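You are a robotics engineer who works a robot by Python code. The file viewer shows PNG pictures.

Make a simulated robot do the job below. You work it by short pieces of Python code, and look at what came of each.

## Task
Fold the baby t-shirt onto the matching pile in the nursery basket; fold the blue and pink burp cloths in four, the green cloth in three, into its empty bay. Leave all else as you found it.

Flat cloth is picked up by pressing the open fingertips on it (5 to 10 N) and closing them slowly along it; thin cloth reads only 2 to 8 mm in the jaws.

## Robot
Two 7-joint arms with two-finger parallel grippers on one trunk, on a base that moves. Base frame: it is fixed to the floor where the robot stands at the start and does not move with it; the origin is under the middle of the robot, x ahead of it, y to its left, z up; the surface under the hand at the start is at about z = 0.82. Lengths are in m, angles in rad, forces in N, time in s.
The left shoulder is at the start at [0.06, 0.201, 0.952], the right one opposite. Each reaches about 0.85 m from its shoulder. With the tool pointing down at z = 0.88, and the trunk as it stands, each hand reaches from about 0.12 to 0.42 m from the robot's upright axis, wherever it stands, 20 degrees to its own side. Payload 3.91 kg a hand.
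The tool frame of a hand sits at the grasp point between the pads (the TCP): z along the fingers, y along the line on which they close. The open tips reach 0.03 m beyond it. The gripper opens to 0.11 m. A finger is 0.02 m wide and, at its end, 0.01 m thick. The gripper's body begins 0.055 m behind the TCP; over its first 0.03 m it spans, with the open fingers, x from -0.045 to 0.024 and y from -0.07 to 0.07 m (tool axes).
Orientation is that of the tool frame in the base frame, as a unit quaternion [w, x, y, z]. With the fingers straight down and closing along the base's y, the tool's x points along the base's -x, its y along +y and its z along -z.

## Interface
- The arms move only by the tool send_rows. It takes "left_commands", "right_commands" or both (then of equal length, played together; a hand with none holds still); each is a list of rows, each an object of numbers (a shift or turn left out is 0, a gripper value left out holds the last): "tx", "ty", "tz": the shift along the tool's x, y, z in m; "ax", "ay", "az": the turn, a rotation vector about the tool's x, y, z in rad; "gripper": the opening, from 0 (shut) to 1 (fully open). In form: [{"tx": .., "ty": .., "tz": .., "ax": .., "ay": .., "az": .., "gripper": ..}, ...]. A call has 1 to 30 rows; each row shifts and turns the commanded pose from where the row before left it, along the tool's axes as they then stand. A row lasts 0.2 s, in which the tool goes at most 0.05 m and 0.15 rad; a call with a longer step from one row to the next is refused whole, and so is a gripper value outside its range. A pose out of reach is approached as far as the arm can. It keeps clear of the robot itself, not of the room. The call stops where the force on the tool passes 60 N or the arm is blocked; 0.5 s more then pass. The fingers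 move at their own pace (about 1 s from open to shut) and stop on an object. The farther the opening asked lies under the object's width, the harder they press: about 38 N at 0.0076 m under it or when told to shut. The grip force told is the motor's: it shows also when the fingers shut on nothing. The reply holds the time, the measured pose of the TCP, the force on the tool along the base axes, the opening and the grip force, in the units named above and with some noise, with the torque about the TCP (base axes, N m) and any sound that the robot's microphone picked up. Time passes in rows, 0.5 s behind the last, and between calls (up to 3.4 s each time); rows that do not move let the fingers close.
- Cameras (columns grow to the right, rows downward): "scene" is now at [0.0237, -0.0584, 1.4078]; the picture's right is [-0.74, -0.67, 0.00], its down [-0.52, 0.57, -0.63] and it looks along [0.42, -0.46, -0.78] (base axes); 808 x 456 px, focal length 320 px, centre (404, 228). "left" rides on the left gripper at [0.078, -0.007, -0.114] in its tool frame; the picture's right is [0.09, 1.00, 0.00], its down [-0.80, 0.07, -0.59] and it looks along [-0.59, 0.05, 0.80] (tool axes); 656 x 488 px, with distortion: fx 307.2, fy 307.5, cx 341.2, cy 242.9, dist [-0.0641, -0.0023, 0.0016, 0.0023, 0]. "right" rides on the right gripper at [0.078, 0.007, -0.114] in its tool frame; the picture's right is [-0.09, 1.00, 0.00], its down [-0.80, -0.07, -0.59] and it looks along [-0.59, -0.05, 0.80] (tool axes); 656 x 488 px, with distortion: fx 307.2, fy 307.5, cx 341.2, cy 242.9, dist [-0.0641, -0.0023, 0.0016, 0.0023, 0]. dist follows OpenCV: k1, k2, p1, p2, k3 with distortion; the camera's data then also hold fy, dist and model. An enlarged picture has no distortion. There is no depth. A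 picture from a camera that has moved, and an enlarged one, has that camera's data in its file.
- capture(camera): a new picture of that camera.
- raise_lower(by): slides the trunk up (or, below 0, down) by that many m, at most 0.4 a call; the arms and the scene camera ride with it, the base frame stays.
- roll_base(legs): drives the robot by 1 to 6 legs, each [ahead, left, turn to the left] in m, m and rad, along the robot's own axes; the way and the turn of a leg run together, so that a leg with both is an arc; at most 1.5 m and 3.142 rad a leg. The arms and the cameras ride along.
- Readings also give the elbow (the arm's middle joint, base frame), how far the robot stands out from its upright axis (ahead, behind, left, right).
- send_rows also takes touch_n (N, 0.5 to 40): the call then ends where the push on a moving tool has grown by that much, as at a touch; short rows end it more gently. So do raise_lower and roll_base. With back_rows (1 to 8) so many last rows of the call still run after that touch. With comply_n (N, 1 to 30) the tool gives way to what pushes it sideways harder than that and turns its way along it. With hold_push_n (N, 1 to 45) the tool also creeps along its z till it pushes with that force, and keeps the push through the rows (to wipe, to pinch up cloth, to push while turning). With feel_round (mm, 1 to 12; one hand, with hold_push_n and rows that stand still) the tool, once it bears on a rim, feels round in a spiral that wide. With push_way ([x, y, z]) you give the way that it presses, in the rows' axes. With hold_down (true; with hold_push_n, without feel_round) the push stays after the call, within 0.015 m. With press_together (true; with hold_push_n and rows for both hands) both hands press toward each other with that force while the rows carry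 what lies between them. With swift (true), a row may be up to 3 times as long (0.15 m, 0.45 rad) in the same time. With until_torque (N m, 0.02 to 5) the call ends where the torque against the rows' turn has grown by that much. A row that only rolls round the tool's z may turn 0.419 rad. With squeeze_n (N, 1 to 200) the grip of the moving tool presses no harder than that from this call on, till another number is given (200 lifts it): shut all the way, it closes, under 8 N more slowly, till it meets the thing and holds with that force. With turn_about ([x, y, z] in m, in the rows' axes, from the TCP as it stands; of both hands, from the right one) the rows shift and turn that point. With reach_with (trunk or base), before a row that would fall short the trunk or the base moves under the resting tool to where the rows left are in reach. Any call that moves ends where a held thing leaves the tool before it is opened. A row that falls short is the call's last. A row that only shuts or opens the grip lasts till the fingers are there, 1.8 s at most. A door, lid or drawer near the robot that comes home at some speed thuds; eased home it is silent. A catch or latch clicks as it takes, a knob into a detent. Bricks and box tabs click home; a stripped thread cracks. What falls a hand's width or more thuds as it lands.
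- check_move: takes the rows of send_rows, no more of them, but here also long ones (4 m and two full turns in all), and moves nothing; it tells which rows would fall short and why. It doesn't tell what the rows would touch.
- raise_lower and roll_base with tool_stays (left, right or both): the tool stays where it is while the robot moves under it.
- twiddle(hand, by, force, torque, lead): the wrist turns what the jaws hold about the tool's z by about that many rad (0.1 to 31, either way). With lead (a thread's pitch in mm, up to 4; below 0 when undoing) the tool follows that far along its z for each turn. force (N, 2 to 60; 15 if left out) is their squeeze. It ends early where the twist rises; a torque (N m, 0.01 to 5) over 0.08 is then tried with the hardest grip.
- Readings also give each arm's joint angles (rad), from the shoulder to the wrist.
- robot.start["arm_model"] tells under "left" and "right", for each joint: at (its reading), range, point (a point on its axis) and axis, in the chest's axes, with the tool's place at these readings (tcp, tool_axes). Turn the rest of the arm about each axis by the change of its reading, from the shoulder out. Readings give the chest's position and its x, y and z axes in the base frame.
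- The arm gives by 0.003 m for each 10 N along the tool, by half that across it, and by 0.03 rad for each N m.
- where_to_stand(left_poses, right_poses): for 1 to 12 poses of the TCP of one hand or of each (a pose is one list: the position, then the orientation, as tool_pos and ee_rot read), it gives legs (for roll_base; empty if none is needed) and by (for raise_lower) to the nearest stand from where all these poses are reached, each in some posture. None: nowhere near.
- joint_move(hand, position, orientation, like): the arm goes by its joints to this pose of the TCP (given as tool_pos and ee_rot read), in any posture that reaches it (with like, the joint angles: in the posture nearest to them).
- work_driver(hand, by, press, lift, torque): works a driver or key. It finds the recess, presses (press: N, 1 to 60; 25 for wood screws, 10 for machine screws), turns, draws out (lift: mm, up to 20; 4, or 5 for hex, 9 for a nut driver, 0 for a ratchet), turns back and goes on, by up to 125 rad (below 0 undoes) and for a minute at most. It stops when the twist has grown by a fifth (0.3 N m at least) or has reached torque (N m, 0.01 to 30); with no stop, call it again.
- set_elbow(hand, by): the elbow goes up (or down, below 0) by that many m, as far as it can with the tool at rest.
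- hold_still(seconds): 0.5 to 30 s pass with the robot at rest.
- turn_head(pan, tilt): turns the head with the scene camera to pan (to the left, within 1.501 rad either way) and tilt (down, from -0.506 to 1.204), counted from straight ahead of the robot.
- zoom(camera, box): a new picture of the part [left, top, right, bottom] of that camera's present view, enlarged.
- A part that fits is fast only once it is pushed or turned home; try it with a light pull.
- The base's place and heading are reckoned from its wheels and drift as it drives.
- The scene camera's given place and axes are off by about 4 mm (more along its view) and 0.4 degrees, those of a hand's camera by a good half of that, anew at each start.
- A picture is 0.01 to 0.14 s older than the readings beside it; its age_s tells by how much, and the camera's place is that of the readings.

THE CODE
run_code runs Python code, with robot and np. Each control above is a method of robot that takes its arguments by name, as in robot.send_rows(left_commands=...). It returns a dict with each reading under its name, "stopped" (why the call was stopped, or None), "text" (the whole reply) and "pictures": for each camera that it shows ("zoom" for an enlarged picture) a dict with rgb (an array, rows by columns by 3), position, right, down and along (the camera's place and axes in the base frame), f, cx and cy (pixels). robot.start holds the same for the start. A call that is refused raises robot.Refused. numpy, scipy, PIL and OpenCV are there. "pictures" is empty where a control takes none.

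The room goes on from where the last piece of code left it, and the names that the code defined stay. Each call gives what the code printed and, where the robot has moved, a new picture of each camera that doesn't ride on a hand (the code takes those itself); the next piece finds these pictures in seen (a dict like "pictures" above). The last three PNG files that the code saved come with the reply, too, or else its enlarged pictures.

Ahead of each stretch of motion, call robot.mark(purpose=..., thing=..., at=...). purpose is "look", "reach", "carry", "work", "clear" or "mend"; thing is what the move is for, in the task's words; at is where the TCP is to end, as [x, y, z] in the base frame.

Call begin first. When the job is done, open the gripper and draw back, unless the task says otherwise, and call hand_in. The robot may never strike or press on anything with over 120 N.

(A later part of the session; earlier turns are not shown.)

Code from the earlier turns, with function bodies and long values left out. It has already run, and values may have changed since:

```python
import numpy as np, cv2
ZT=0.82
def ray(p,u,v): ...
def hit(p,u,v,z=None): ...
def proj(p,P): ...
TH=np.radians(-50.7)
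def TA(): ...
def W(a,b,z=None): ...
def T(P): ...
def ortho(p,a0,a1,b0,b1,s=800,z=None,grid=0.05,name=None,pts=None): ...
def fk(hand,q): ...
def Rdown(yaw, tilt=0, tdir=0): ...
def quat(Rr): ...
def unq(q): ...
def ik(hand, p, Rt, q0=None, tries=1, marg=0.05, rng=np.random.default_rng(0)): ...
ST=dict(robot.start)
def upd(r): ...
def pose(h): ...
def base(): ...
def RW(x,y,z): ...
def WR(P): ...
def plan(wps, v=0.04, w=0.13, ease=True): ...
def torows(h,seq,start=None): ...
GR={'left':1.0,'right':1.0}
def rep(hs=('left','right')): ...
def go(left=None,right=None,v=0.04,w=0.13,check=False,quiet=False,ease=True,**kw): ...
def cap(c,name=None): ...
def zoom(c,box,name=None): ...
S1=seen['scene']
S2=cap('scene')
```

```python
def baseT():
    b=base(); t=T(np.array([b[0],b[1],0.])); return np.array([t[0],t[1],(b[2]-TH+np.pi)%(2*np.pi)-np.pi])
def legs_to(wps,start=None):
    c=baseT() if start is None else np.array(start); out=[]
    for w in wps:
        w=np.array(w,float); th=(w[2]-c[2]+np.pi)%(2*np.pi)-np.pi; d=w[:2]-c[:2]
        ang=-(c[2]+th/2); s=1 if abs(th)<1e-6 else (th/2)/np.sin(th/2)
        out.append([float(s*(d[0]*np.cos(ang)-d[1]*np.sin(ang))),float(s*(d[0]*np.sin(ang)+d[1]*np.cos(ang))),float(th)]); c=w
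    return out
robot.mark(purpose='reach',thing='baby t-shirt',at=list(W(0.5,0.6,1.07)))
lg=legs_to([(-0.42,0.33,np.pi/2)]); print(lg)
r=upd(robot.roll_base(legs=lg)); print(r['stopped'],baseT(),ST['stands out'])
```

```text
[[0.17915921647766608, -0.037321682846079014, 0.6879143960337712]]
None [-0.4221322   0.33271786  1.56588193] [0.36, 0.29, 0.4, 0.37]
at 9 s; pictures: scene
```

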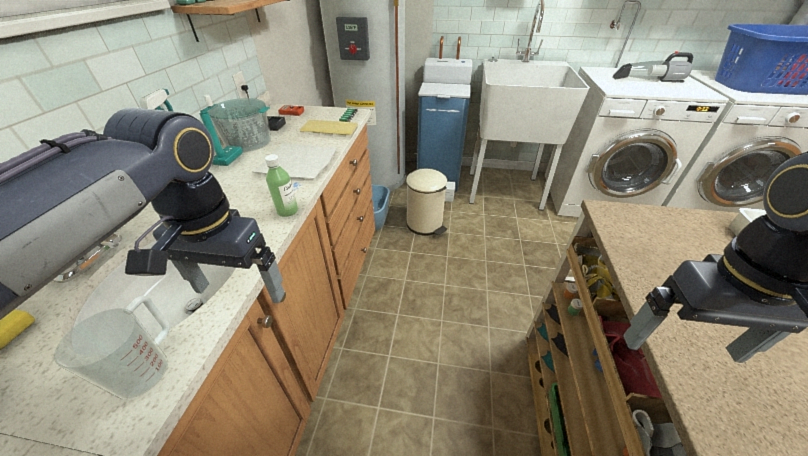

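```python
S3=seen['scene']
for n,(u,v) in dict(binN=(424,236),pedal=(438,236),binR=(443,226),wash=(556,215),cabL=(345,310),tleg=(530,335)).items(): print(n,T(hit(S3,u,v,0)).round(2))
for z in (0.82,0.9): print([T(hit(S3,u,v,z)).round(2) for u,v in ((298,210),(155,452),(374,108),(165,365))])
print(T(hit(S3,583,200)),T(hit(S3,693,450)))
```

```text
binN [-0.53  1.99  0.  ]
pedal [-0.44  2.01  0.  ]
binR [-0.41  2.12  0.  ]
wash [0.39 2.36 0.  ]
cabL [-0.89  1.35  0.  ]
tleg [0.06 1.34 0.  ]
[array([-0.88,  1.13,  0.82]), array([-0.85,  0.49,  0.82]), array([-0.84,  2.04,  0.82]), array([-0.94,  0.62,  0.82])]
[array([-0.82,  1.03,  0.9 ]), array([-0.8 ,  0.47,  0.9 ]), array([-0.78,  1.82,  0.9 ]), array([-0.87,  0.59,  0.9 ])]
[0.01890985 1.31948966 0.82      ] [0.00115034 0.61573134 0.82      ]
at 9 s; pictures: none, as the robot has not moved
```

```python
upd(robot.turn_head(pan=-0.6,tilt=0.8))
lg=legs_to([(-0.41,1.28,np.pi/2),(0.09,1.78,0),(0.6,1.78,0)]); print(lg)
r=upd(robot.roll_base(legs=lg)); print(r['stopped'],baseT(),ST['stands out'])
```

```text
[[0.9474507291460238, -0.009790123452369466, 0.004914396033771418], [0.7853981633974482, 6.165738667072104e-17, -1.5707963267948966], [0.51, 0.0, 0.0]]
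None [ 0.59288897  1.76402757 -0.03311807] [0.36, 0.29, 0.4, 0.37]
at 22 s; pictures: scene
```

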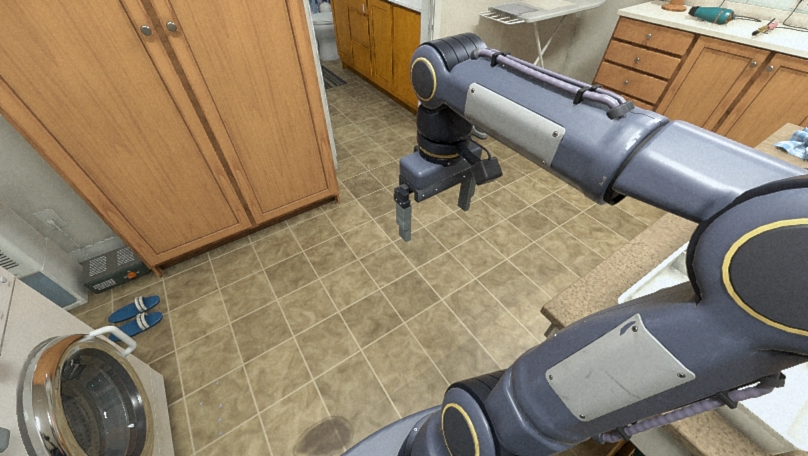

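```python
S4=seen['scene']; print(T(hit(S4,542,308)))
lg=legs_to([(0.8,1.76,0),(1.3,1.26,-np.pi/2),(1.24,0.57,-np.pi+1e-3)]); print(lg)
r=upd(robot.roll_base(legs=lg)); print(r['stopped'],baseT(),ST['stands out'])
upd(robot.turn_head(pan=0.0,tilt=0.95))
```

```text
[0.73870585 1.27560931 0.82      ]
[[0.20715879353464572, -0.0005976468101861298, 0.03311806923887506], [0.7853981633974482, -6.165738667072104e-17, -1.5707963267948966], [0.5892154732513363, 0.49443872548793605, -1.5697963267948967]]
None [ 1.24877738  0.55599113 -3.12030338] [0.36, 0.29, 0.4, 0.37]
at 33 s; pictures: scene
```

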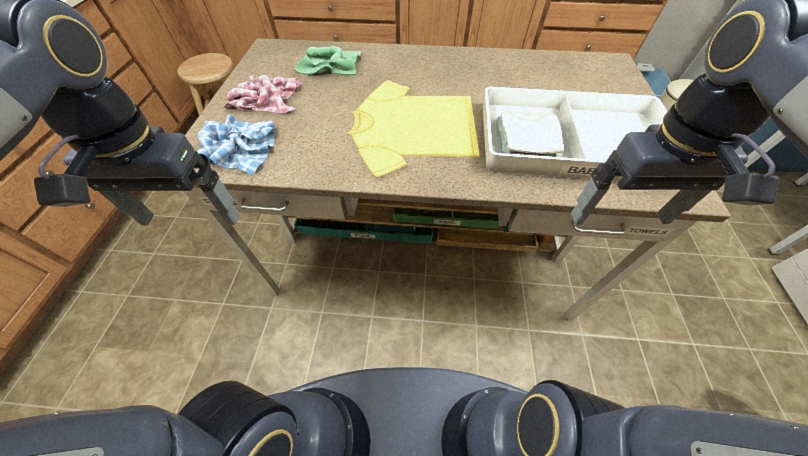

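```python
S5=seen['scene']
Za=zoom('scene',[160,120,420,260],'z0.png')
Zb=zoom('scene',[470,70,750,250],'z1.png')
Zc=zoom('scene',[240,330,560,456],'z2.png')
for n,(u,v) in dict(nL=(178,181),nM=(400,196),nR=(729,216),fL=(256,39),fR=(631,54)).items(): print(n,T(hit(S5,u,v)).round(3),WR(hit(S5,u,v)).round(3))
for n,(u,v) in dict(legL=(277,293),legR=(568,318),shelfleg=(556,262)).items(): print(n,T(hit(S5,u,v,0)).round(3))
for z in (0.1,0.2,0.3,0.4): print([WR(hit(S5,u,v,z)).round(3) for u,v in ((410,367),(300,385),(520,388))])
print(ST['text'])
```

```text
nL [ 0.658 -0.025  0.82 ] [0.603 0.568 0.82 ]
nM [0.694 0.532 0.82 ] [0.556 0.012 0.82 ]
nR [0.736 1.291 0.82 ] [ 0.497 -0.746  0.82 ]
fL [-0.098 -0.052  0.82 ] [1.36  0.579 0.82 ]
fR [-0.016  1.356  0.82 ] [ 1.248 -0.827  0.82 ]
legL [ 0.592 -0.058  0.   ]
legR [0.68  1.277 0.   ]
shelfleg [0.392 1.296 0.   ]
[array([ 0.323, -0.021,  0.1  ]), array([0.259, 0.387, 0.1  ]), array([ 0.252, -0.426,  0.1  ])]
[array([ 0.302, -0.02 ,  0.2  ]), array([0.243, 0.357, 0.2  ]), array([ 0.236, -0.393,  0.2  ])]
[array([ 0.281, -0.018,  0.3  ]), array([0.226, 0.327, 0.3  ]), array([ 0.22 , -0.361,  0.3  ])]
[array([ 0.259, -0.016,  0.4  ]), array([0.21 , 0.298, 0.4  ]), array([ 0.204, -0.328,  0.4  ])]
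clock: 33.1
left_tool_pos: [0.9736, -1.0801, 1.0702]
left_ee_rot: [0.0, 0.909, -0.417, 0.001]
left_ft_force: [0.3, 0.3, 0.0]
left_torque: [-0.05, 0.03, -0.01]
left_grip_width: 0.11
left_grasp_force: 0.0
left_joint angles: [-0.365, -0.166, -0.244, 1.716, -0.387, 1.628, 0.11]
left_elbow: [1.15, -1.337, 1.258]
right_tool_pos: [1.4289, -0.6896, 1.0704]
right_ee_rot: [0.0, 0.909, -0.417, 0.001]
right_ft_force: [-0.2, -0.2, 0.0]
right_torque: [0.02, -0.03, 0.0]
right_grip_width: 0.11
right_grasp_force: 0.0
right_joint angles: [0.246, -0.169, 0.265, 1.719, -0.307, 1.592, 0.01]
right_elbow: [1.635, -0.925, 1.269]
trunk travel left (down, up): [-0.396, 0.194]
robot x, y, heading: [1.4084, -1.1243, 2.278]
stands out: [0.36, 0.29, 0.4, 0.37]
chest position: [1.4082, -1.1249, 0.9514]
chest axes: [[-0.6526, 0.7577, -0.0007], [-0.7577, -0.6526, -0.0001], [-0.0005, 0.0005, 1.0]]
head pan, tilt: [0.0, 0.949]
at 33 s; pictures: z0.png, z1.png, z2.png
```

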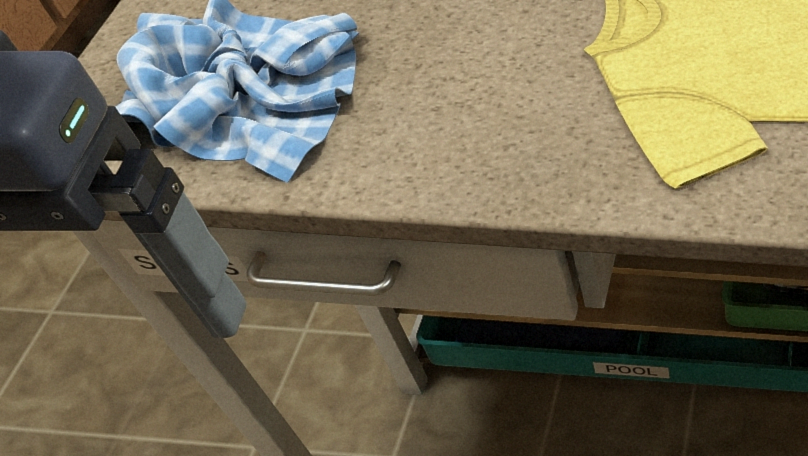

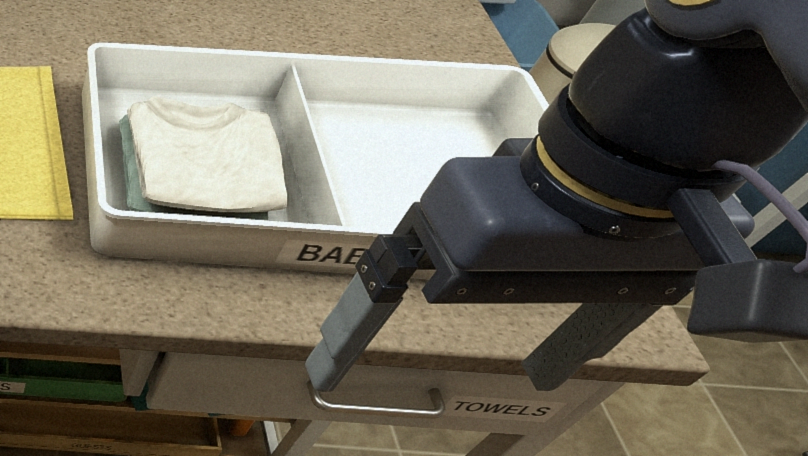

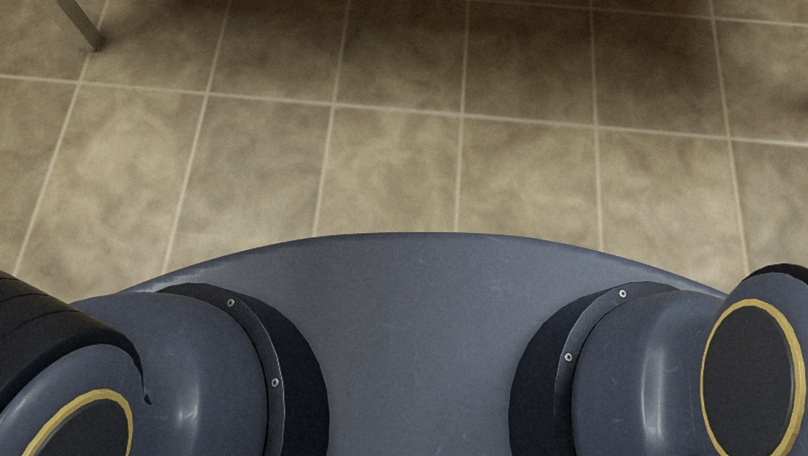

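```python
pL=hit(S5,200,182.5); pR=hit(S5,729,216); 
def edgefit(p,pts,z=None):
    P=np.array([hit(p,u,v,z)[:2] for u,v in pts]); c=P.mean(0); d=np.linalg.svd(P-c)[2][0]; return c,d
e=[hit(Za,250,222),hit(Za,800,243),hit(Zb,10,329),hit(Zb,708,373)]
print(np.array([WR(x) for x in e]).round(3))
d=e[0][:2]-e[3][:2]; TH=np.arctan2(d[1],d[0])-np.pi/2; TO=e[3][:2].copy()
print(TH,baseT(),[T(x).round(3) for x in e])
for n,(u,v) in dict(fL=(256,39),fR=(631,54)).items(): print(n,T(hit(S5,u,v)).round(3))
Zs=zoom('scene',[335,70,535,183],'z0.png')
ortho(S5,-0.05,0.8,-0.05,1.45,s=800,name='o.png')
ortho(Zs,0.0,0.55,0.45,1.0,s=1500,z=0.823,name='o2.png');
```

```text
[[ 0.58   0.405  0.82 ]
 [ 0.56  -0.03   0.82 ]
 [ 0.544 -0.118  0.82 ]
 [ 0.494 -0.746  0.82 ]]
-4.08001232936155 [-0.54830659  0.70702437  0.07482702] [array([0.   , 1.154, 0.82 ]), array([0.012, 0.719, 0.82 ]), array([0.003, 0.63 , 0.82 ]), array([0.  , 0.  , 0.82])]
fL [0.764 1.386 0.82 ]
fR [ 0.758 -0.025  0.82 ]
at 33 s; pictures: z0.png, o.png, o2.png
```

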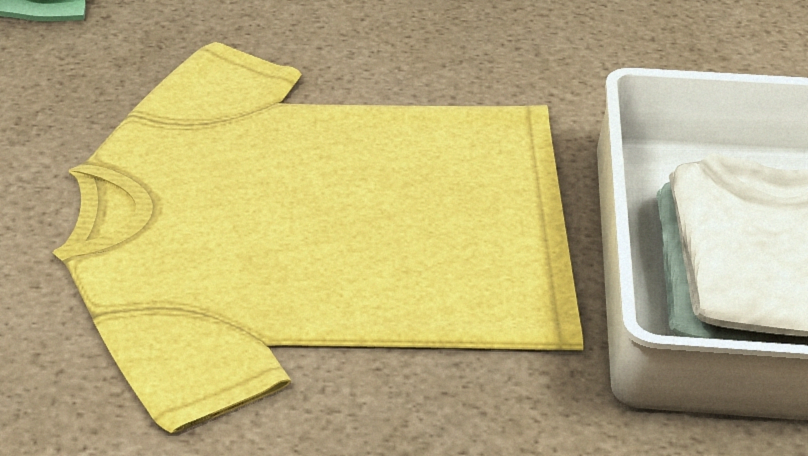

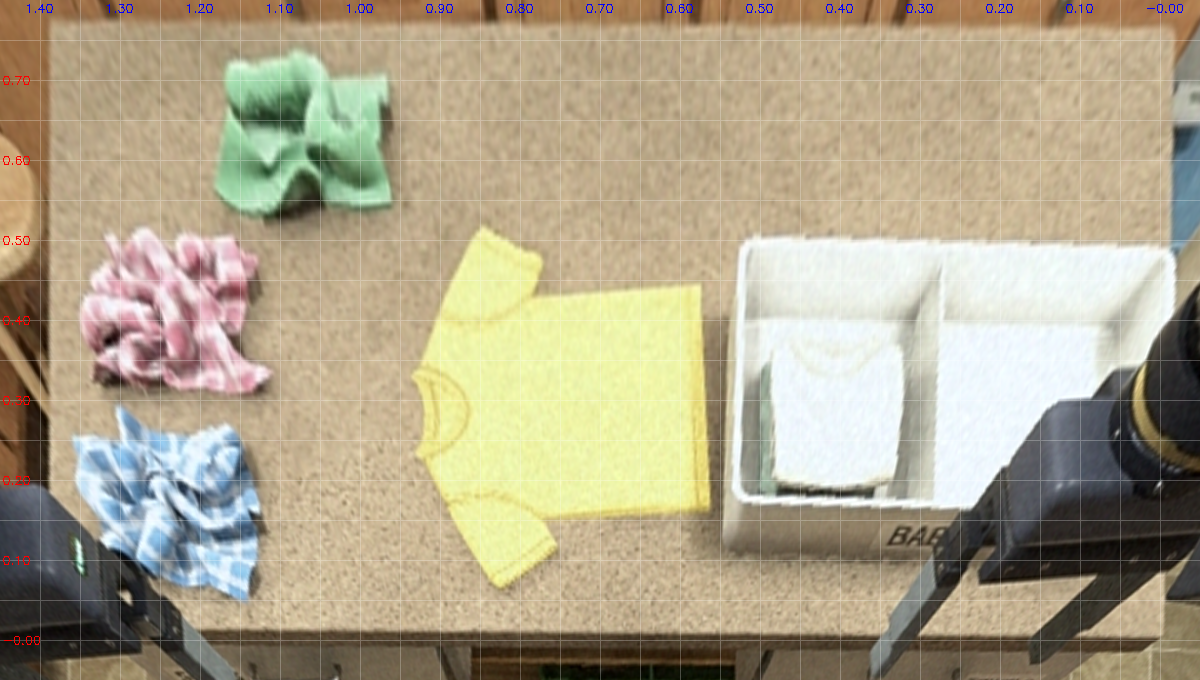

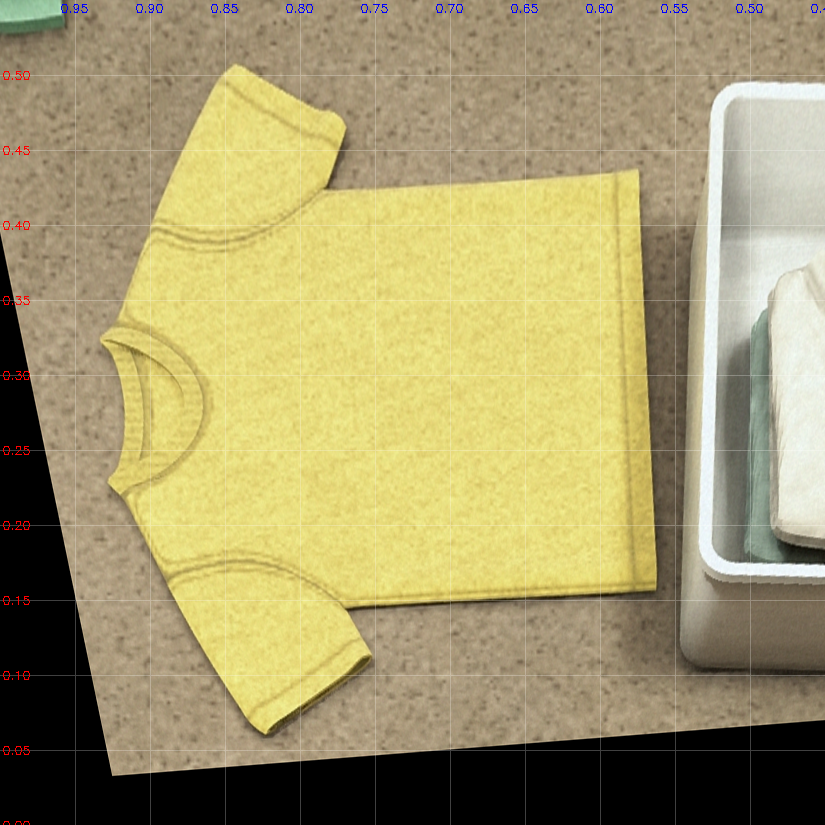

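```python
robot.mark(purpose='reach',thing='baby t-shirt',at=list(W(0.1,0.71,1.18)))
upd(robot.raise_lower(by=0.11))
upd(robot.turn_head(pan=0.0,tilt=1.1))
r=upd(robot.roll_base(legs=legs_to([(-0.225,0.71,0.0)]))); print(r['stopped'],baseT(),ST['chest position'])
S6=cap('scene')
ortho(S6,-0.05,0.8,-0.05,1.45,s=800,name='o.png');
```

```text
None [-0.23039719  0.71334125  0.00582702] [1.2148, -0.8676, 1.0609]
at 39 s; pictures: scene, o.png
```

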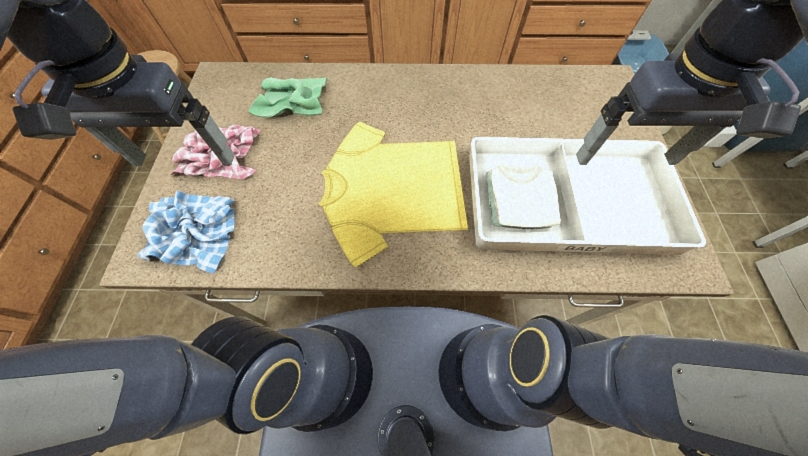

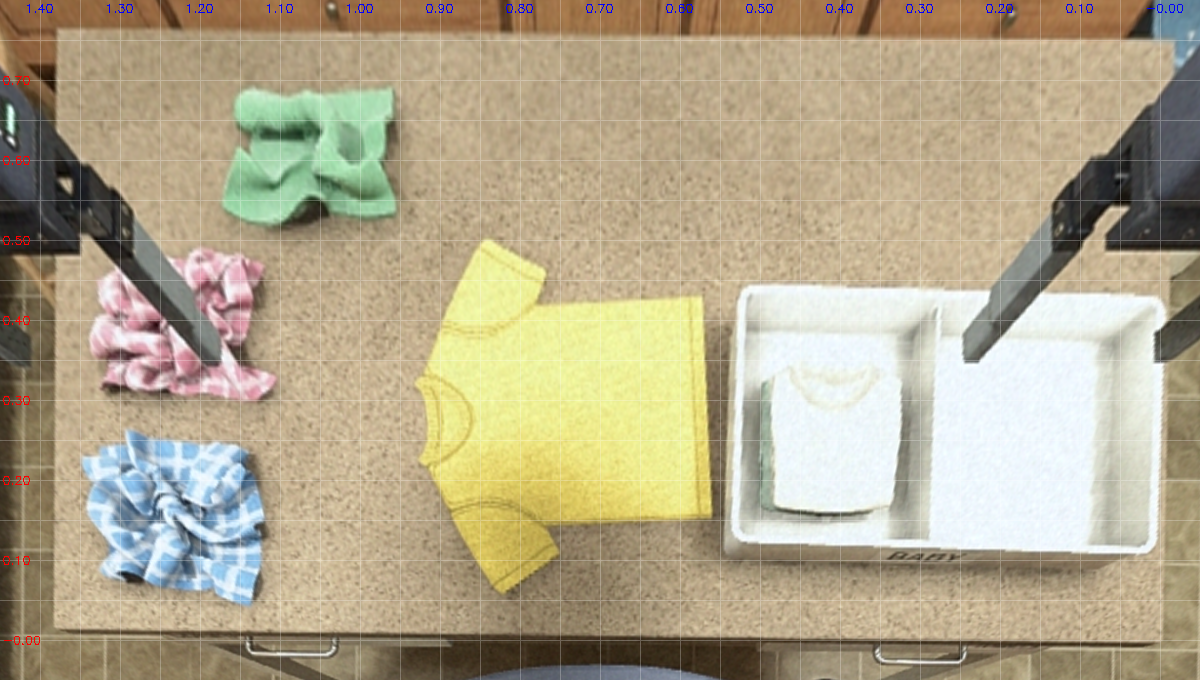

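```python
Zs=zoom('scene',[250,112,540,276]); Zp=zoom('scene',[440,128,660,252],'z1.png')
ortho(Zs,0.02,0.54,0.5,0.98,s=1800,z=0.823,name='o2.png')
Zbl=zoom('scene',[110,180,280,276],'z2.png')
```

```text
at 39 s; pictures: z1.png, o2.png, z2.png
```

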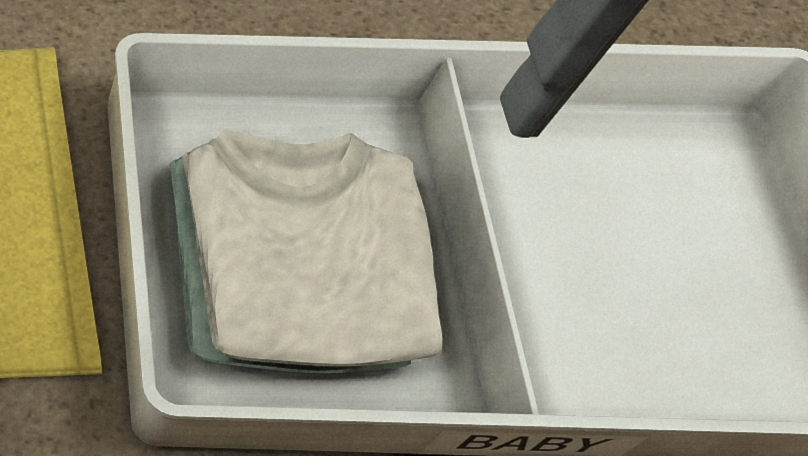

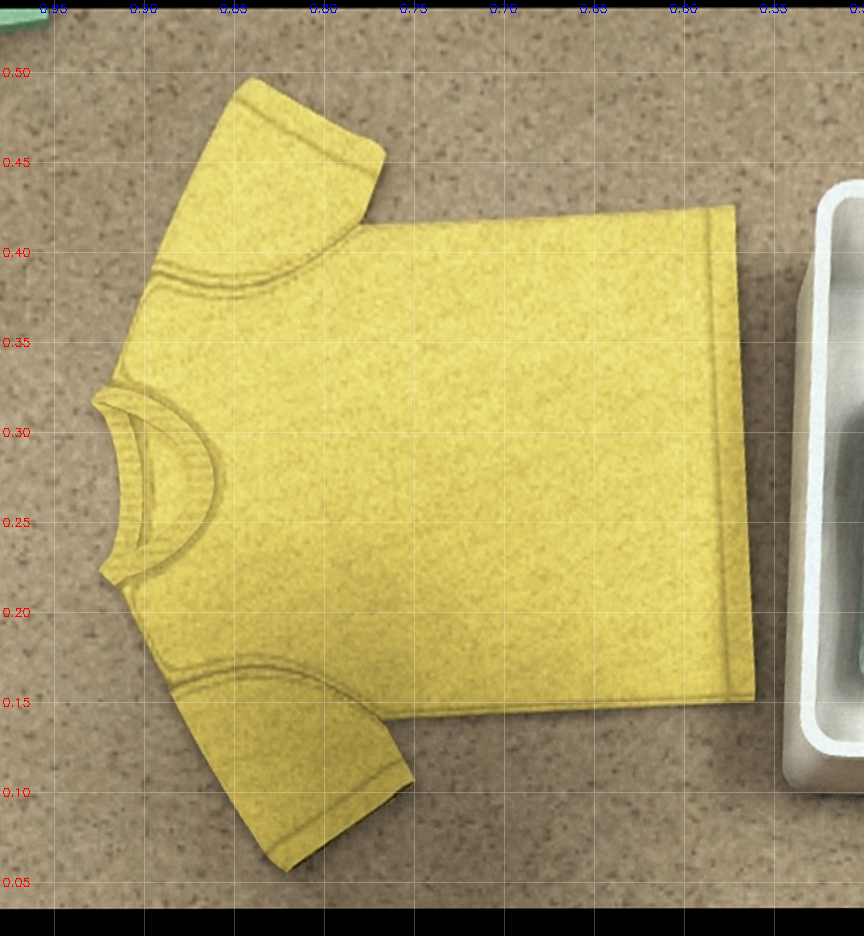

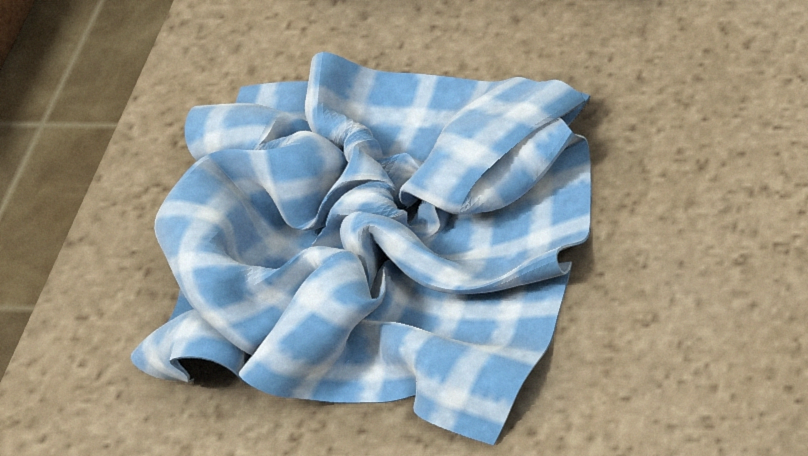

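```python
def tri(obs):
    A=np.zeros((3,3));b=np.zeros(3)
    for p,u,v in obs:
        d=ray(p,u,v); d/=np.linalg.norm(d); M=np.eye(3)-np.outer(d,d); A+=M; b+=M@np.array(p['position'])
    X=np.linalg.solve(A,b); res=[np.linalg.norm(np.cross(X-np.array(p['position']),ray(p,u,v)/np.linalg.norm(ray(p,u,v)))) for p,u,v in obs]
    return X,np.round(res,4)
for n,o in dict(hemN=[(Zb,73,219),(Zp,101,374)],hemF=[(Zb,51,66),(Zp,55,47)],div=[(Zb,293,64),(Zp,449,59)],pileNR=[(Zb,286,206),(Zp,442,352)],pileFR=[(Zb,268,112),(Zp,413,160)],colR=[(Zb,232,103),(Zp,352,133)],pileNL=[(Zb,147,200),(Zp,217,350)]).items():
    X,res=tri(o); print(n,T(X).round(3),res)
for n,(u,v) in dict(NR=(442,354),NL=(215,352),FL=(187,153),FR=(413,160),colL=(224,130),colR=(352,133),nearmid=(330,362)).items(): print(n,T(hit(Zp,u,v,0.852)).round(3))
ortho(S6,0.05,0.45,-0.03,0.58,s=1500,z=0.885,name='o.png');
```

```text
hemN [0.144 0.565 0.835] [0.0009 0.0009]
hemF [0.411 0.576 0.839] [0.0014 0.0014]
div [0.355 0.32  0.889] [0.001 0.001]
pileNR [0.143 0.363 0.867] [0.0013 0.0013]
pileFR [0.277 0.358 0.88 ] [0.0019 0.0019]
colR [0.31  0.387 0.867] [0.0014 0.0014]
pileNL [0.147 0.497 0.862] [0.0002 0.0002]
NR [0.149 0.353 0.852]
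NL [0.151 0.495 0.852]
FL [0.305 0.494 0.852]
FR [0.299 0.34  0.852]
colL [0.324 0.466 0.852]
colR [0.322 0.377 0.852]
nearmid [0.144 0.424 0.852]
at 39 s; pictures: o.png
```

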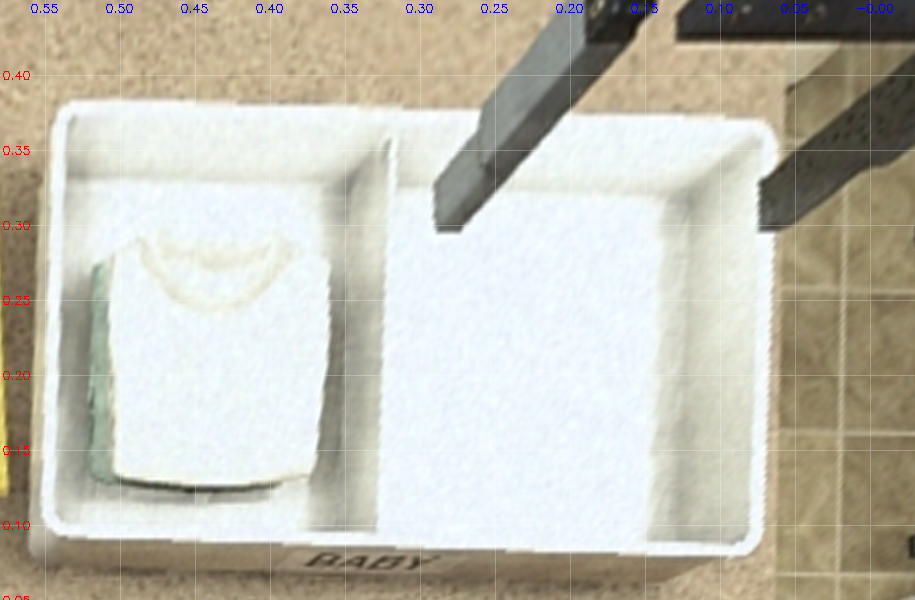

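```python
def RT(yaw=0,tilt=0,tdir=None):
    return Rdown(TH+yaw,tilt,TH+(yaw if tdir is None else tdir))
def tp(a,b,h,Rr,g=None):
    return (W(a,b,ZT+h)-Rr.apply([0,0,0.03]),Rr,g)
def tip(h):
    p,Rr=pose(h); t=T(p+Rr.apply([0,0,0.03])); t[2]-=ZT; return t
def SH(t,u): return np.array([0.288,0.5665])+t*np.array([0.9988,0.05])+u*np.array([-0.05,0.9988])
gl=SH(0.186,0.245); gr=SH(0.123,0.032); print(gl,gr)
Rg=RT(0.05,0.2)
Lw=[tp(gl[0]-0.06,gl[1]+0.03,0.10,Rg,0.4),tp(*gl,0.025,Rg,0.33)]
Rw=[tp(gr[0]-0.06,gr[1]-0.01,0.12,Rg,0.4),tp(*gr,0.025,Rg,0.33)]
r=go(Lw,Rw,check=True)
if 'every row is in reach' in r['text']:
    robot.mark(purpose='reach',thing='baby t-shirt',at=list(Lw[-1][0]))
    go(Lw,Rw)
    PL=cap('left','l.png'); PR=cap('right','r.png')
```

```text
[0.4615268 0.820506 ] [0.4092524 0.6046116]
check 15 every row is in reach
left T [0.4551 0.8216 0.8756] F [ 0.2 -0.1  0.4] w 0.0377 gf 0.1 elb [0.37 0.17 1.21] q [-0.24  1.18 -0.19  0.89 -0.26  0.95  0.34]
right T [0.4032 0.6045 0.8745] F [-0.3 -0.1  0.1] w 0.0373 gf 0.0 elb [ 0.35 -0.26  1.22] q [-0.03  1.04  0.26  1.21 -0.78  0.91  0.56]
 err left [-0.8 -1.3  1.2] 0.007 rows 15
 err right [-0.1 -0.2  0.1] 0.004 rows 15
["left joints allow a turn about the tool's z of: [3.491, -2.967]", "right joints allow a turn about the tool's z of: [3.316, -3.665]"]
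at 43 s; pictures: scene, l.png, r.png
```

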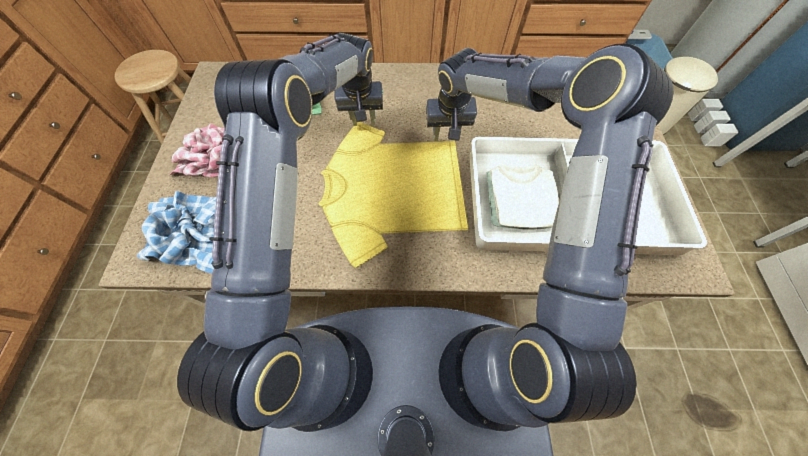

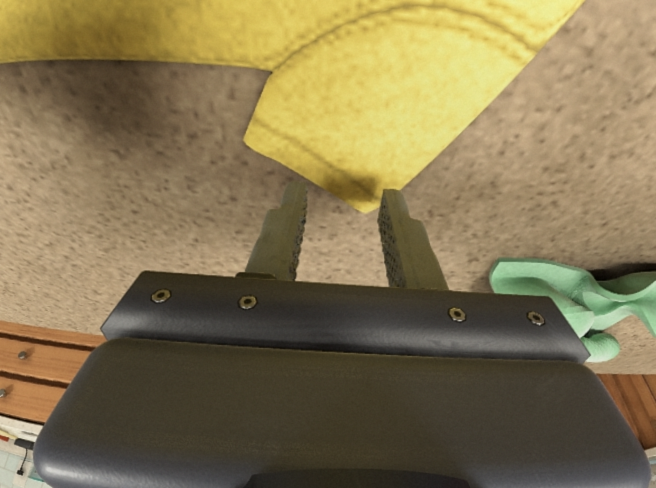

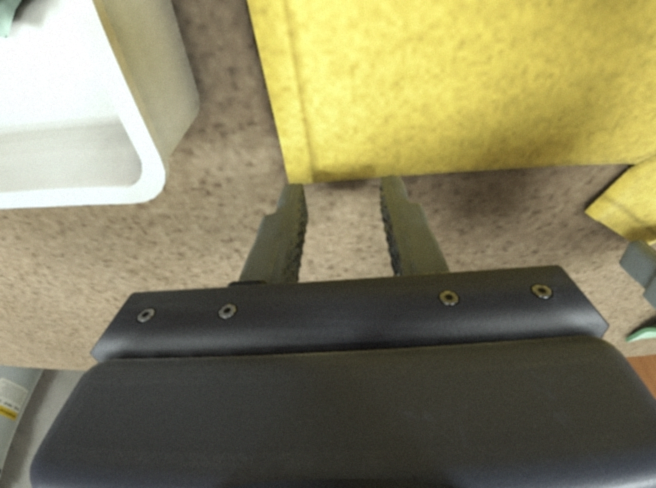

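```python
print('L cuff top',T(hit(PL,367,213,0.823)).round(4),'cuff low',T(hit(PL,245,143,0.823)).round(4),'armpit',T(hit(PL,272,72,0.823)).round(4))
print('R hem',T(hit(PR,288,185,0.823)).round(4),'cuff low',T(hit(PR,585,210,0.823)).round(4),'armpit',T(hit(PR,633,164,0.823)).round(4))
for o in ([(PL,245,143),(PR,585,210)],[(PL,272,72),(PR,633,164)]):
    X,res=tri(o); print(T(X).round(4),res)
print(tip('left'),tip('right'))
print('tips px',proj(PL,pose('left')[0]+pose('left')[1].apply([[0,0.019,0.03],[0,-0.019,0.03]])))
```

```text
L cuff top [0.4878 0.8434 0.823 ] cuff low [0.4481 0.7687 0.823 ] armpit [0.4098 0.7835 0.823 ]
R hem [0.4145 0.5739 0.823 ] cuff low [0.4421 0.7691 0.823 ] armpit [0.4051 0.7805 0.823 ]
[0.4449 0.7697 0.8235] [0.0025 0.0025]
[0.4088 0.7836 0.8207] [0.0018 0.0018]
[0.46102922 0.82202065 0.0262023 ] [0.40908973 0.60477316 0.02508652]
tips px [[375.20525791 203.6848058 ]
 [303.14815625 198.10779906]]
at 43 s; pictures: none, as the robot has not moved
```

```python
def SH(t,u): return np.array([0.279,0.5695])+t*np.array([0.9988,0.05])+u*np.array([-0.05,0.9988])
gl=SH(0.186,0.245); gr=SH(0.125,0.032)
go([tp(*gl,0.009,Rg)],[tp(*gr,0.009,Rg)],v=0.012)
def still(hs,n,gs=None,**kw):
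    gs=[None]*n if gs is None else gs
    rows=[({} if g is None else {'gripper':float(g)}) or {'tx':0.0} for g in gs]
    r=upd(robot.send_rows(**{h+'_commands':[dict(x) for x in rows] for h in hs},**kw))
    if gs[-1] is not None:
        for h in hs: GR[h]=gs[-1]
    return r
r=still(['left','right'],4,hold_push_n=7)
print(r['text']); print(tip('left'),tip('right'))
PL=cap('left','l.png'); PR=cap('right','r.png')
```

```text
left T [0.4467 0.8231 0.8582] F [0.4 0.2 0.4] w 0.0377 gf 0.1 elb [0.37 0.17 1.21] q [-0.24  1.18 -0.2   0.95 -0.26  0.89  0.34]
right T [0.3965 0.6073 0.8579] F [-0.5 -0.2 -0.1] w 0.0373 gf 0.2 elb [ 0.36 -0.25  1.22] q [-0.03  1.05  0.25  1.24 -0.8   0.86  0.59]
 err left [-0.   0.2 -0.2] 0.004 rows 3
 err right [-0.   0.3 -0.5] 0.004 rows 3
["left joints allow a turn about the tool's z of: [3.665, -3.142]", "right joints allow a turn about the tool's z of: [3.316, -3.665]"]
clock: 45.2
left_tool_pos: [0.7265, -0.3887, 0.8535]
left_ee_rot: [-0.042, 0.897, -0.43, -0.09]
left_ft_force: [0.6, -0.4, 6.4]
left_mean force: [0.69, -0.52, 4.41]
left_torque: [-0.06, 0.0, 0.0]
left_grip_width: 0.0359
left_grasp_force: 1.6
left_joint angles: [-0.232, 1.197, -0.195, 0.929, -0.26, 0.895, 0.332]
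left_elbow: [0.857, -0.678, 1.201]
right_tool_pos: [0.9293, -0.3022, 0.8534]
right_ee_rot: [-0.043, 0.897, -0.43, -0.088]
right_ft_force: [1.0, -2.1, 8.3]
right_mean force: [0.48, -1.16, 4.76]
right_torque: [-0.04, -0.13, -0.04]
right_grip_width: 0.0359
right_grasp_force: 0.1
right_joint angles: [-0.035, 1.072, 0.243, 1.222, -0.796, 0.864, 0.592]
right_elbow: [1.204, -0.435, 1.216]
left joints allow a turn about the tool's z of: [3.665, -3.142]
right joints allow a turn about the tool's z of: [3.316, -3.665]
trunk travel left (down, up): [-0.505, 0.085]
robot x, y, heading: [1.2155, -0.8718, 2.209]
stands out: [0.71, 0.29, 0.29, 0.32]
chest position: [1.2145, -0.8669, 1.06]
chest axes: [[-0.5921, 0.8059, -0.0018], [-0.8059, -0.5921, 0.0001], [-0.0009, 0.0015, 1.0]]
head pan, tilt: [0.0, 1.098]
[0.45401552 0.82260044 0.00409221] [0.40384537 0.60778093 0.0039761 ]
at 45 s; pictures: scene, l.png, r.png
```

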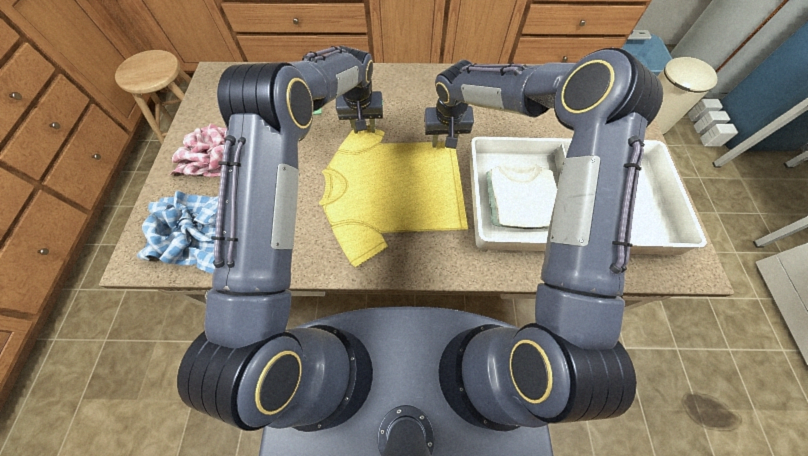

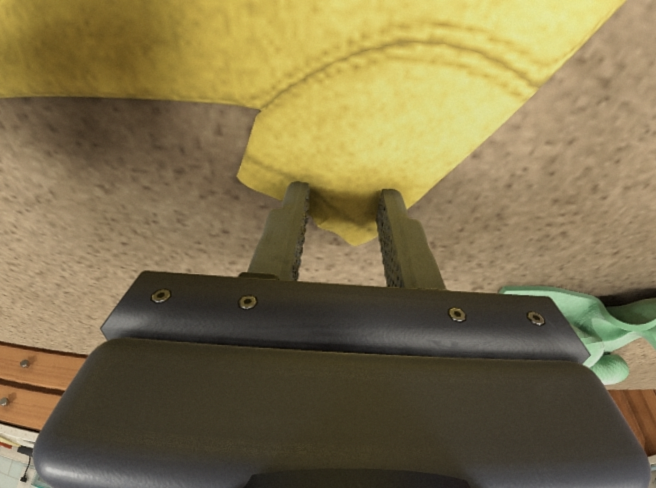

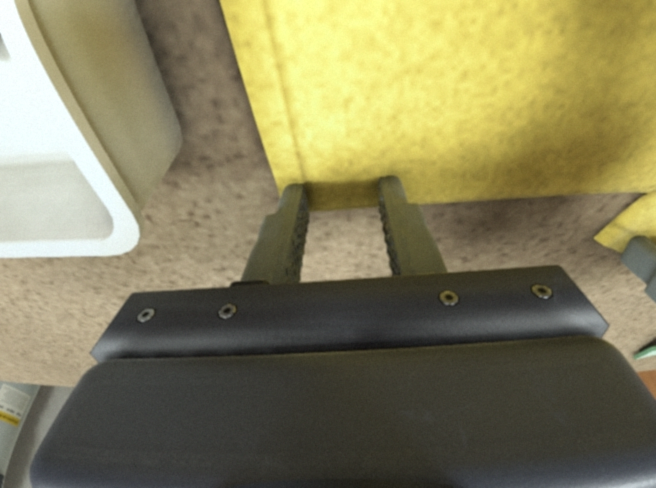

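```python
robot.mark(purpose='work',thing='baby t-shirt',at=list(pose('left')[0]))
r=still(['left','right'],8,gs=[0.27,0.21,0.15,0.09,0.03,0,0,0],hold_push_n=7)
rep(); print(tip('left'),tip('right'))
PL=cap('left','l.png'); PR=cap('right','r.png')
```

```text
left T [0.4482 0.8226 0.8535] F [1.2 0.2 6.2] w 0.0049 gf 8.1 elb [0.37 0.17 1.2 ] q [-0.23  1.19 -0.19  0.93 -0.26  0.89  0.33]
right T [0.3986 0.6079 0.8534] F [-0.5  0.5  7.9] w 0.0036 gf 4.2 elb [ 0.36 -0.25  1.22] q [-0.04  1.07  0.24  1.23 -0.8   0.85  0.59]
[0.45416751 0.82279618 0.00410243] [0.40472744 0.60817556 0.00403504]
at 54 s; pictures: scene, l.png, r.png
```

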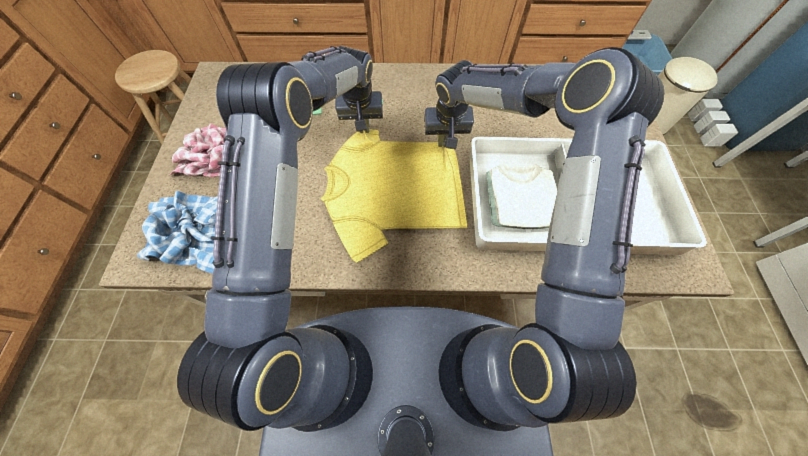

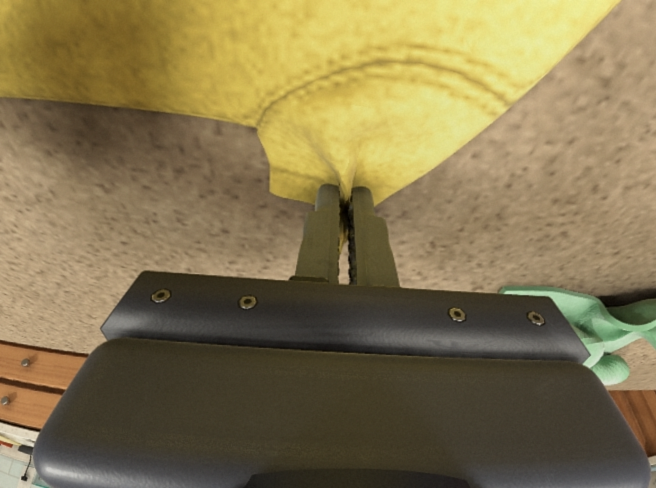

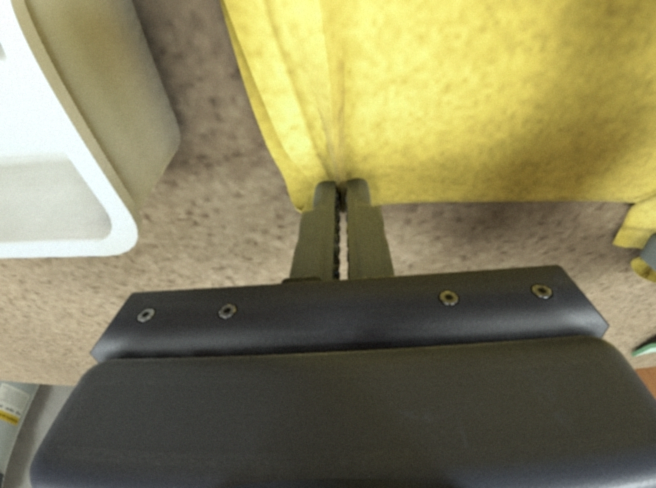

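```python
def lr(a,b,h,phi,tilt,d=0.052,sep=0.213):
    # right tip at (a,b,h); left lies d farther along the cloth, which rises at angle phi from +a
    Rr=RT(0.0,tilt)
    return tp(a+d*np.cos(phi),b+sep,h+d*np.sin(phi),Rr),tp(a,b,h,Rr)
wp=[lr(0.41,0.615,0.04,0.25,0.3),lr(0.43,0.645,0.18,0.9,0.7),lr(0.47,0.66,0.375,np.pi/2,1.1)]
Lw,Rw=[w[0] for w in wp],[w[1] for w in wp]
r=go(Lw,Rw,check=True)
if 'every row is in reach' in r['text']:
    robot.mark(purpose='work',thing='baby t-shirt',at=list(Lw[-1][0]))
    go(Lw,Rw,v=[0.015,0.028,0.028])
    PL=cap('left','l.png'); PR=cap('right','r.png')
```

```text
check 12 every row is in reach
left T [0.4433 0.873  1.2578] F [0.9 1.4 1.6] w 0.0048 gf 8.1 elb [0.18 0.22 1.38] q [-0.64  0.46 -0.49  1.3  -0.57  0.43  0.49]
right T [0.4436 0.6598 1.2051] F [-1.9 -0.2  0.3] w 0.002 gf 37.7 elb [ 0.22 -0.21  1.36] q [-0.52  0.59 -0.06  1.34 -1.27  0.58  1.17]
 err left [-0.   0.1 -2.8] 0.002 rows 18
 err right [-0.   0.4 -3.5] 0.003 rows 18
["left joints allow a turn about the tool's z of: [3.84, -3.665]", "right joints allow a turn about the tool's z of: [3.316, -4.189]"]
at 60 s; pictures: scene, l.png, r.png
```

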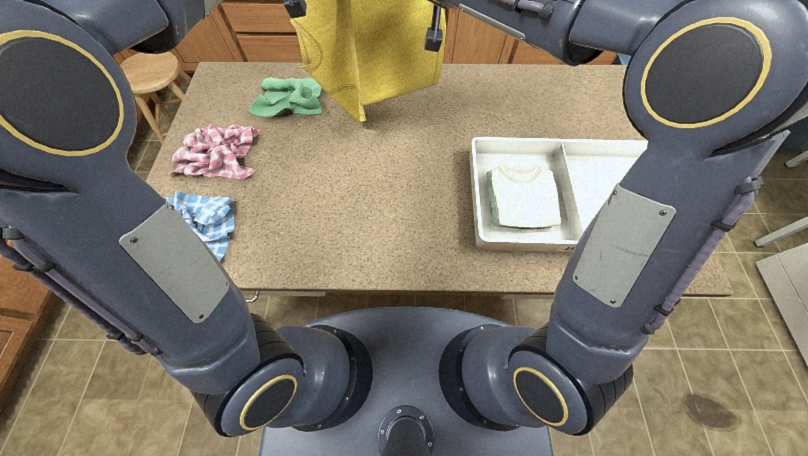

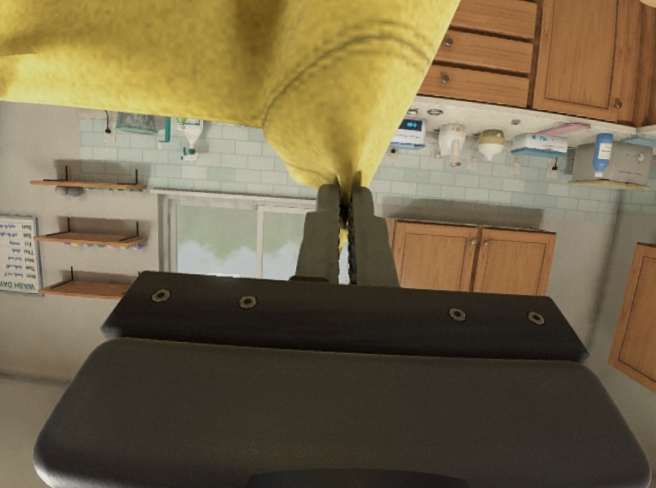

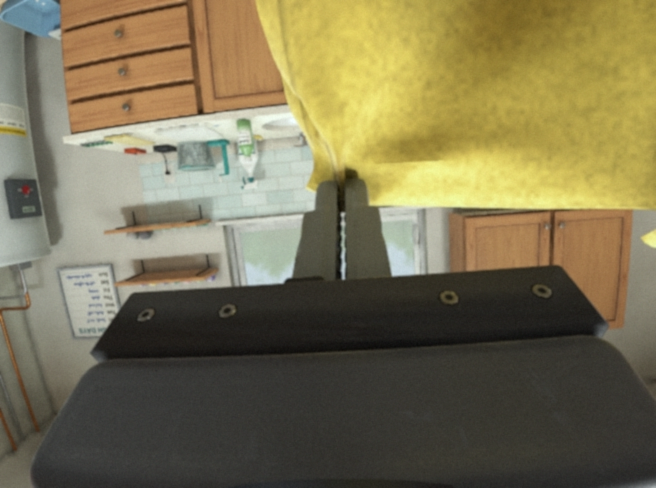

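```python
Z=zoom('scene',[250,0,500,141],'z0.png')
S=cap('scene')
def hit_a(p,u,v,a):
    o=T(np.array(p['position'])); q=T(np.array(p['position'])+ray(p,u,v)); d=q-o; X=o+d*(a-o[0])/d[0]; X[2]-=ZT; return X
for n,(u,v) in dict(tip=(364,122),hem=(438,83),armpit=(362,104),neck=(303,68)).items(): print(n,hit_a(S,u,v,0.478).round(3))
print(T(hit(S,365,125)))
```

```text
tip [0.478 0.824 0.02 ]
hem [0.478 0.63  0.147]
armpit [0.478 0.822 0.083]
neck [0.478 0.947 0.187]
[0.48647988 0.82394414 0.82      ]
at 62 s; pictures: z0.png
```

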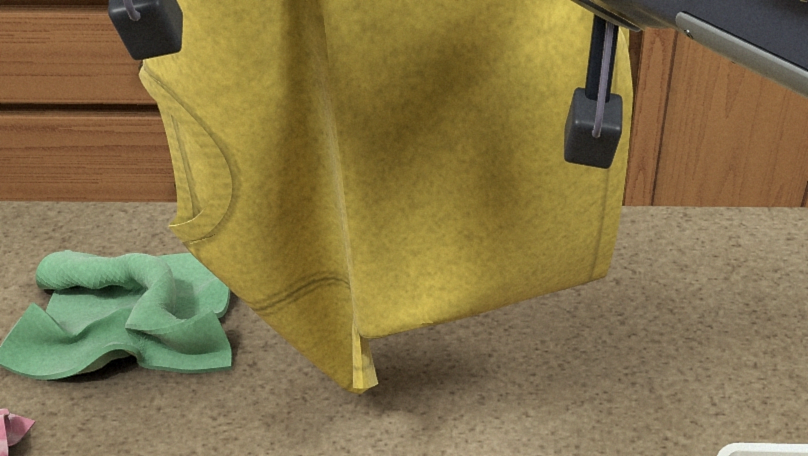

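```python
wp=[lr(0.44,0.66,0.345,np.radians(95),1.0,sep=0.215),lr(0.36,0.66,0.285,np.radians(103),0.8,sep=0.216),lr(0.27,0.66,0.20,np.radians(108),0.5,d=0.056,sep=0.216)]
Lw,Rw=[w[0] for w in wp],[w[1] for w in wp]
r=go(Lw,Rw,check=True)
if 'every row is in reach' in r['text']:
    robot.mark(purpose='work',thing='baby t-shirt',at=list(Lw[-1][0]))
    go(Lw,Rw,v=0.028)
    PL=cap('left','l.png'); PR=cap('right','r.png')
    Z=zoom('scene',[250,60,500,201],'z0.png')
```

```text
check 8 every row is in reach
left T [0.2373 0.877  1.0995] F [1.2 0.7 0.5] w 0.0048 gf 7.7 elb [0.1  0.28 1.39] q [-0.78  0.15 -0.48  1.9  -0.55  0.78  0.56]
right T [0.2548 0.6598 1.0467] F [-1.4 -0.8  0.4] w 0.002 gf 38.2 elb [ 0.19 -0.25  1.37] q [-0.47  0.43  0.1   1.85 -0.88  0.78  1.08]
 err left [-0.2 -1.4 -0.1] 0.004 rows 11
 err right [ 0.6 -0.6  0.4] 0.002 rows 11
["left joints allow a turn about the tool's z of: [3.665, -3.84]", "right joints allow a turn about the tool's z of: [3.491, -4.189]"]
at 65 s; pictures: scene, l.png, r.png, z0.png
```

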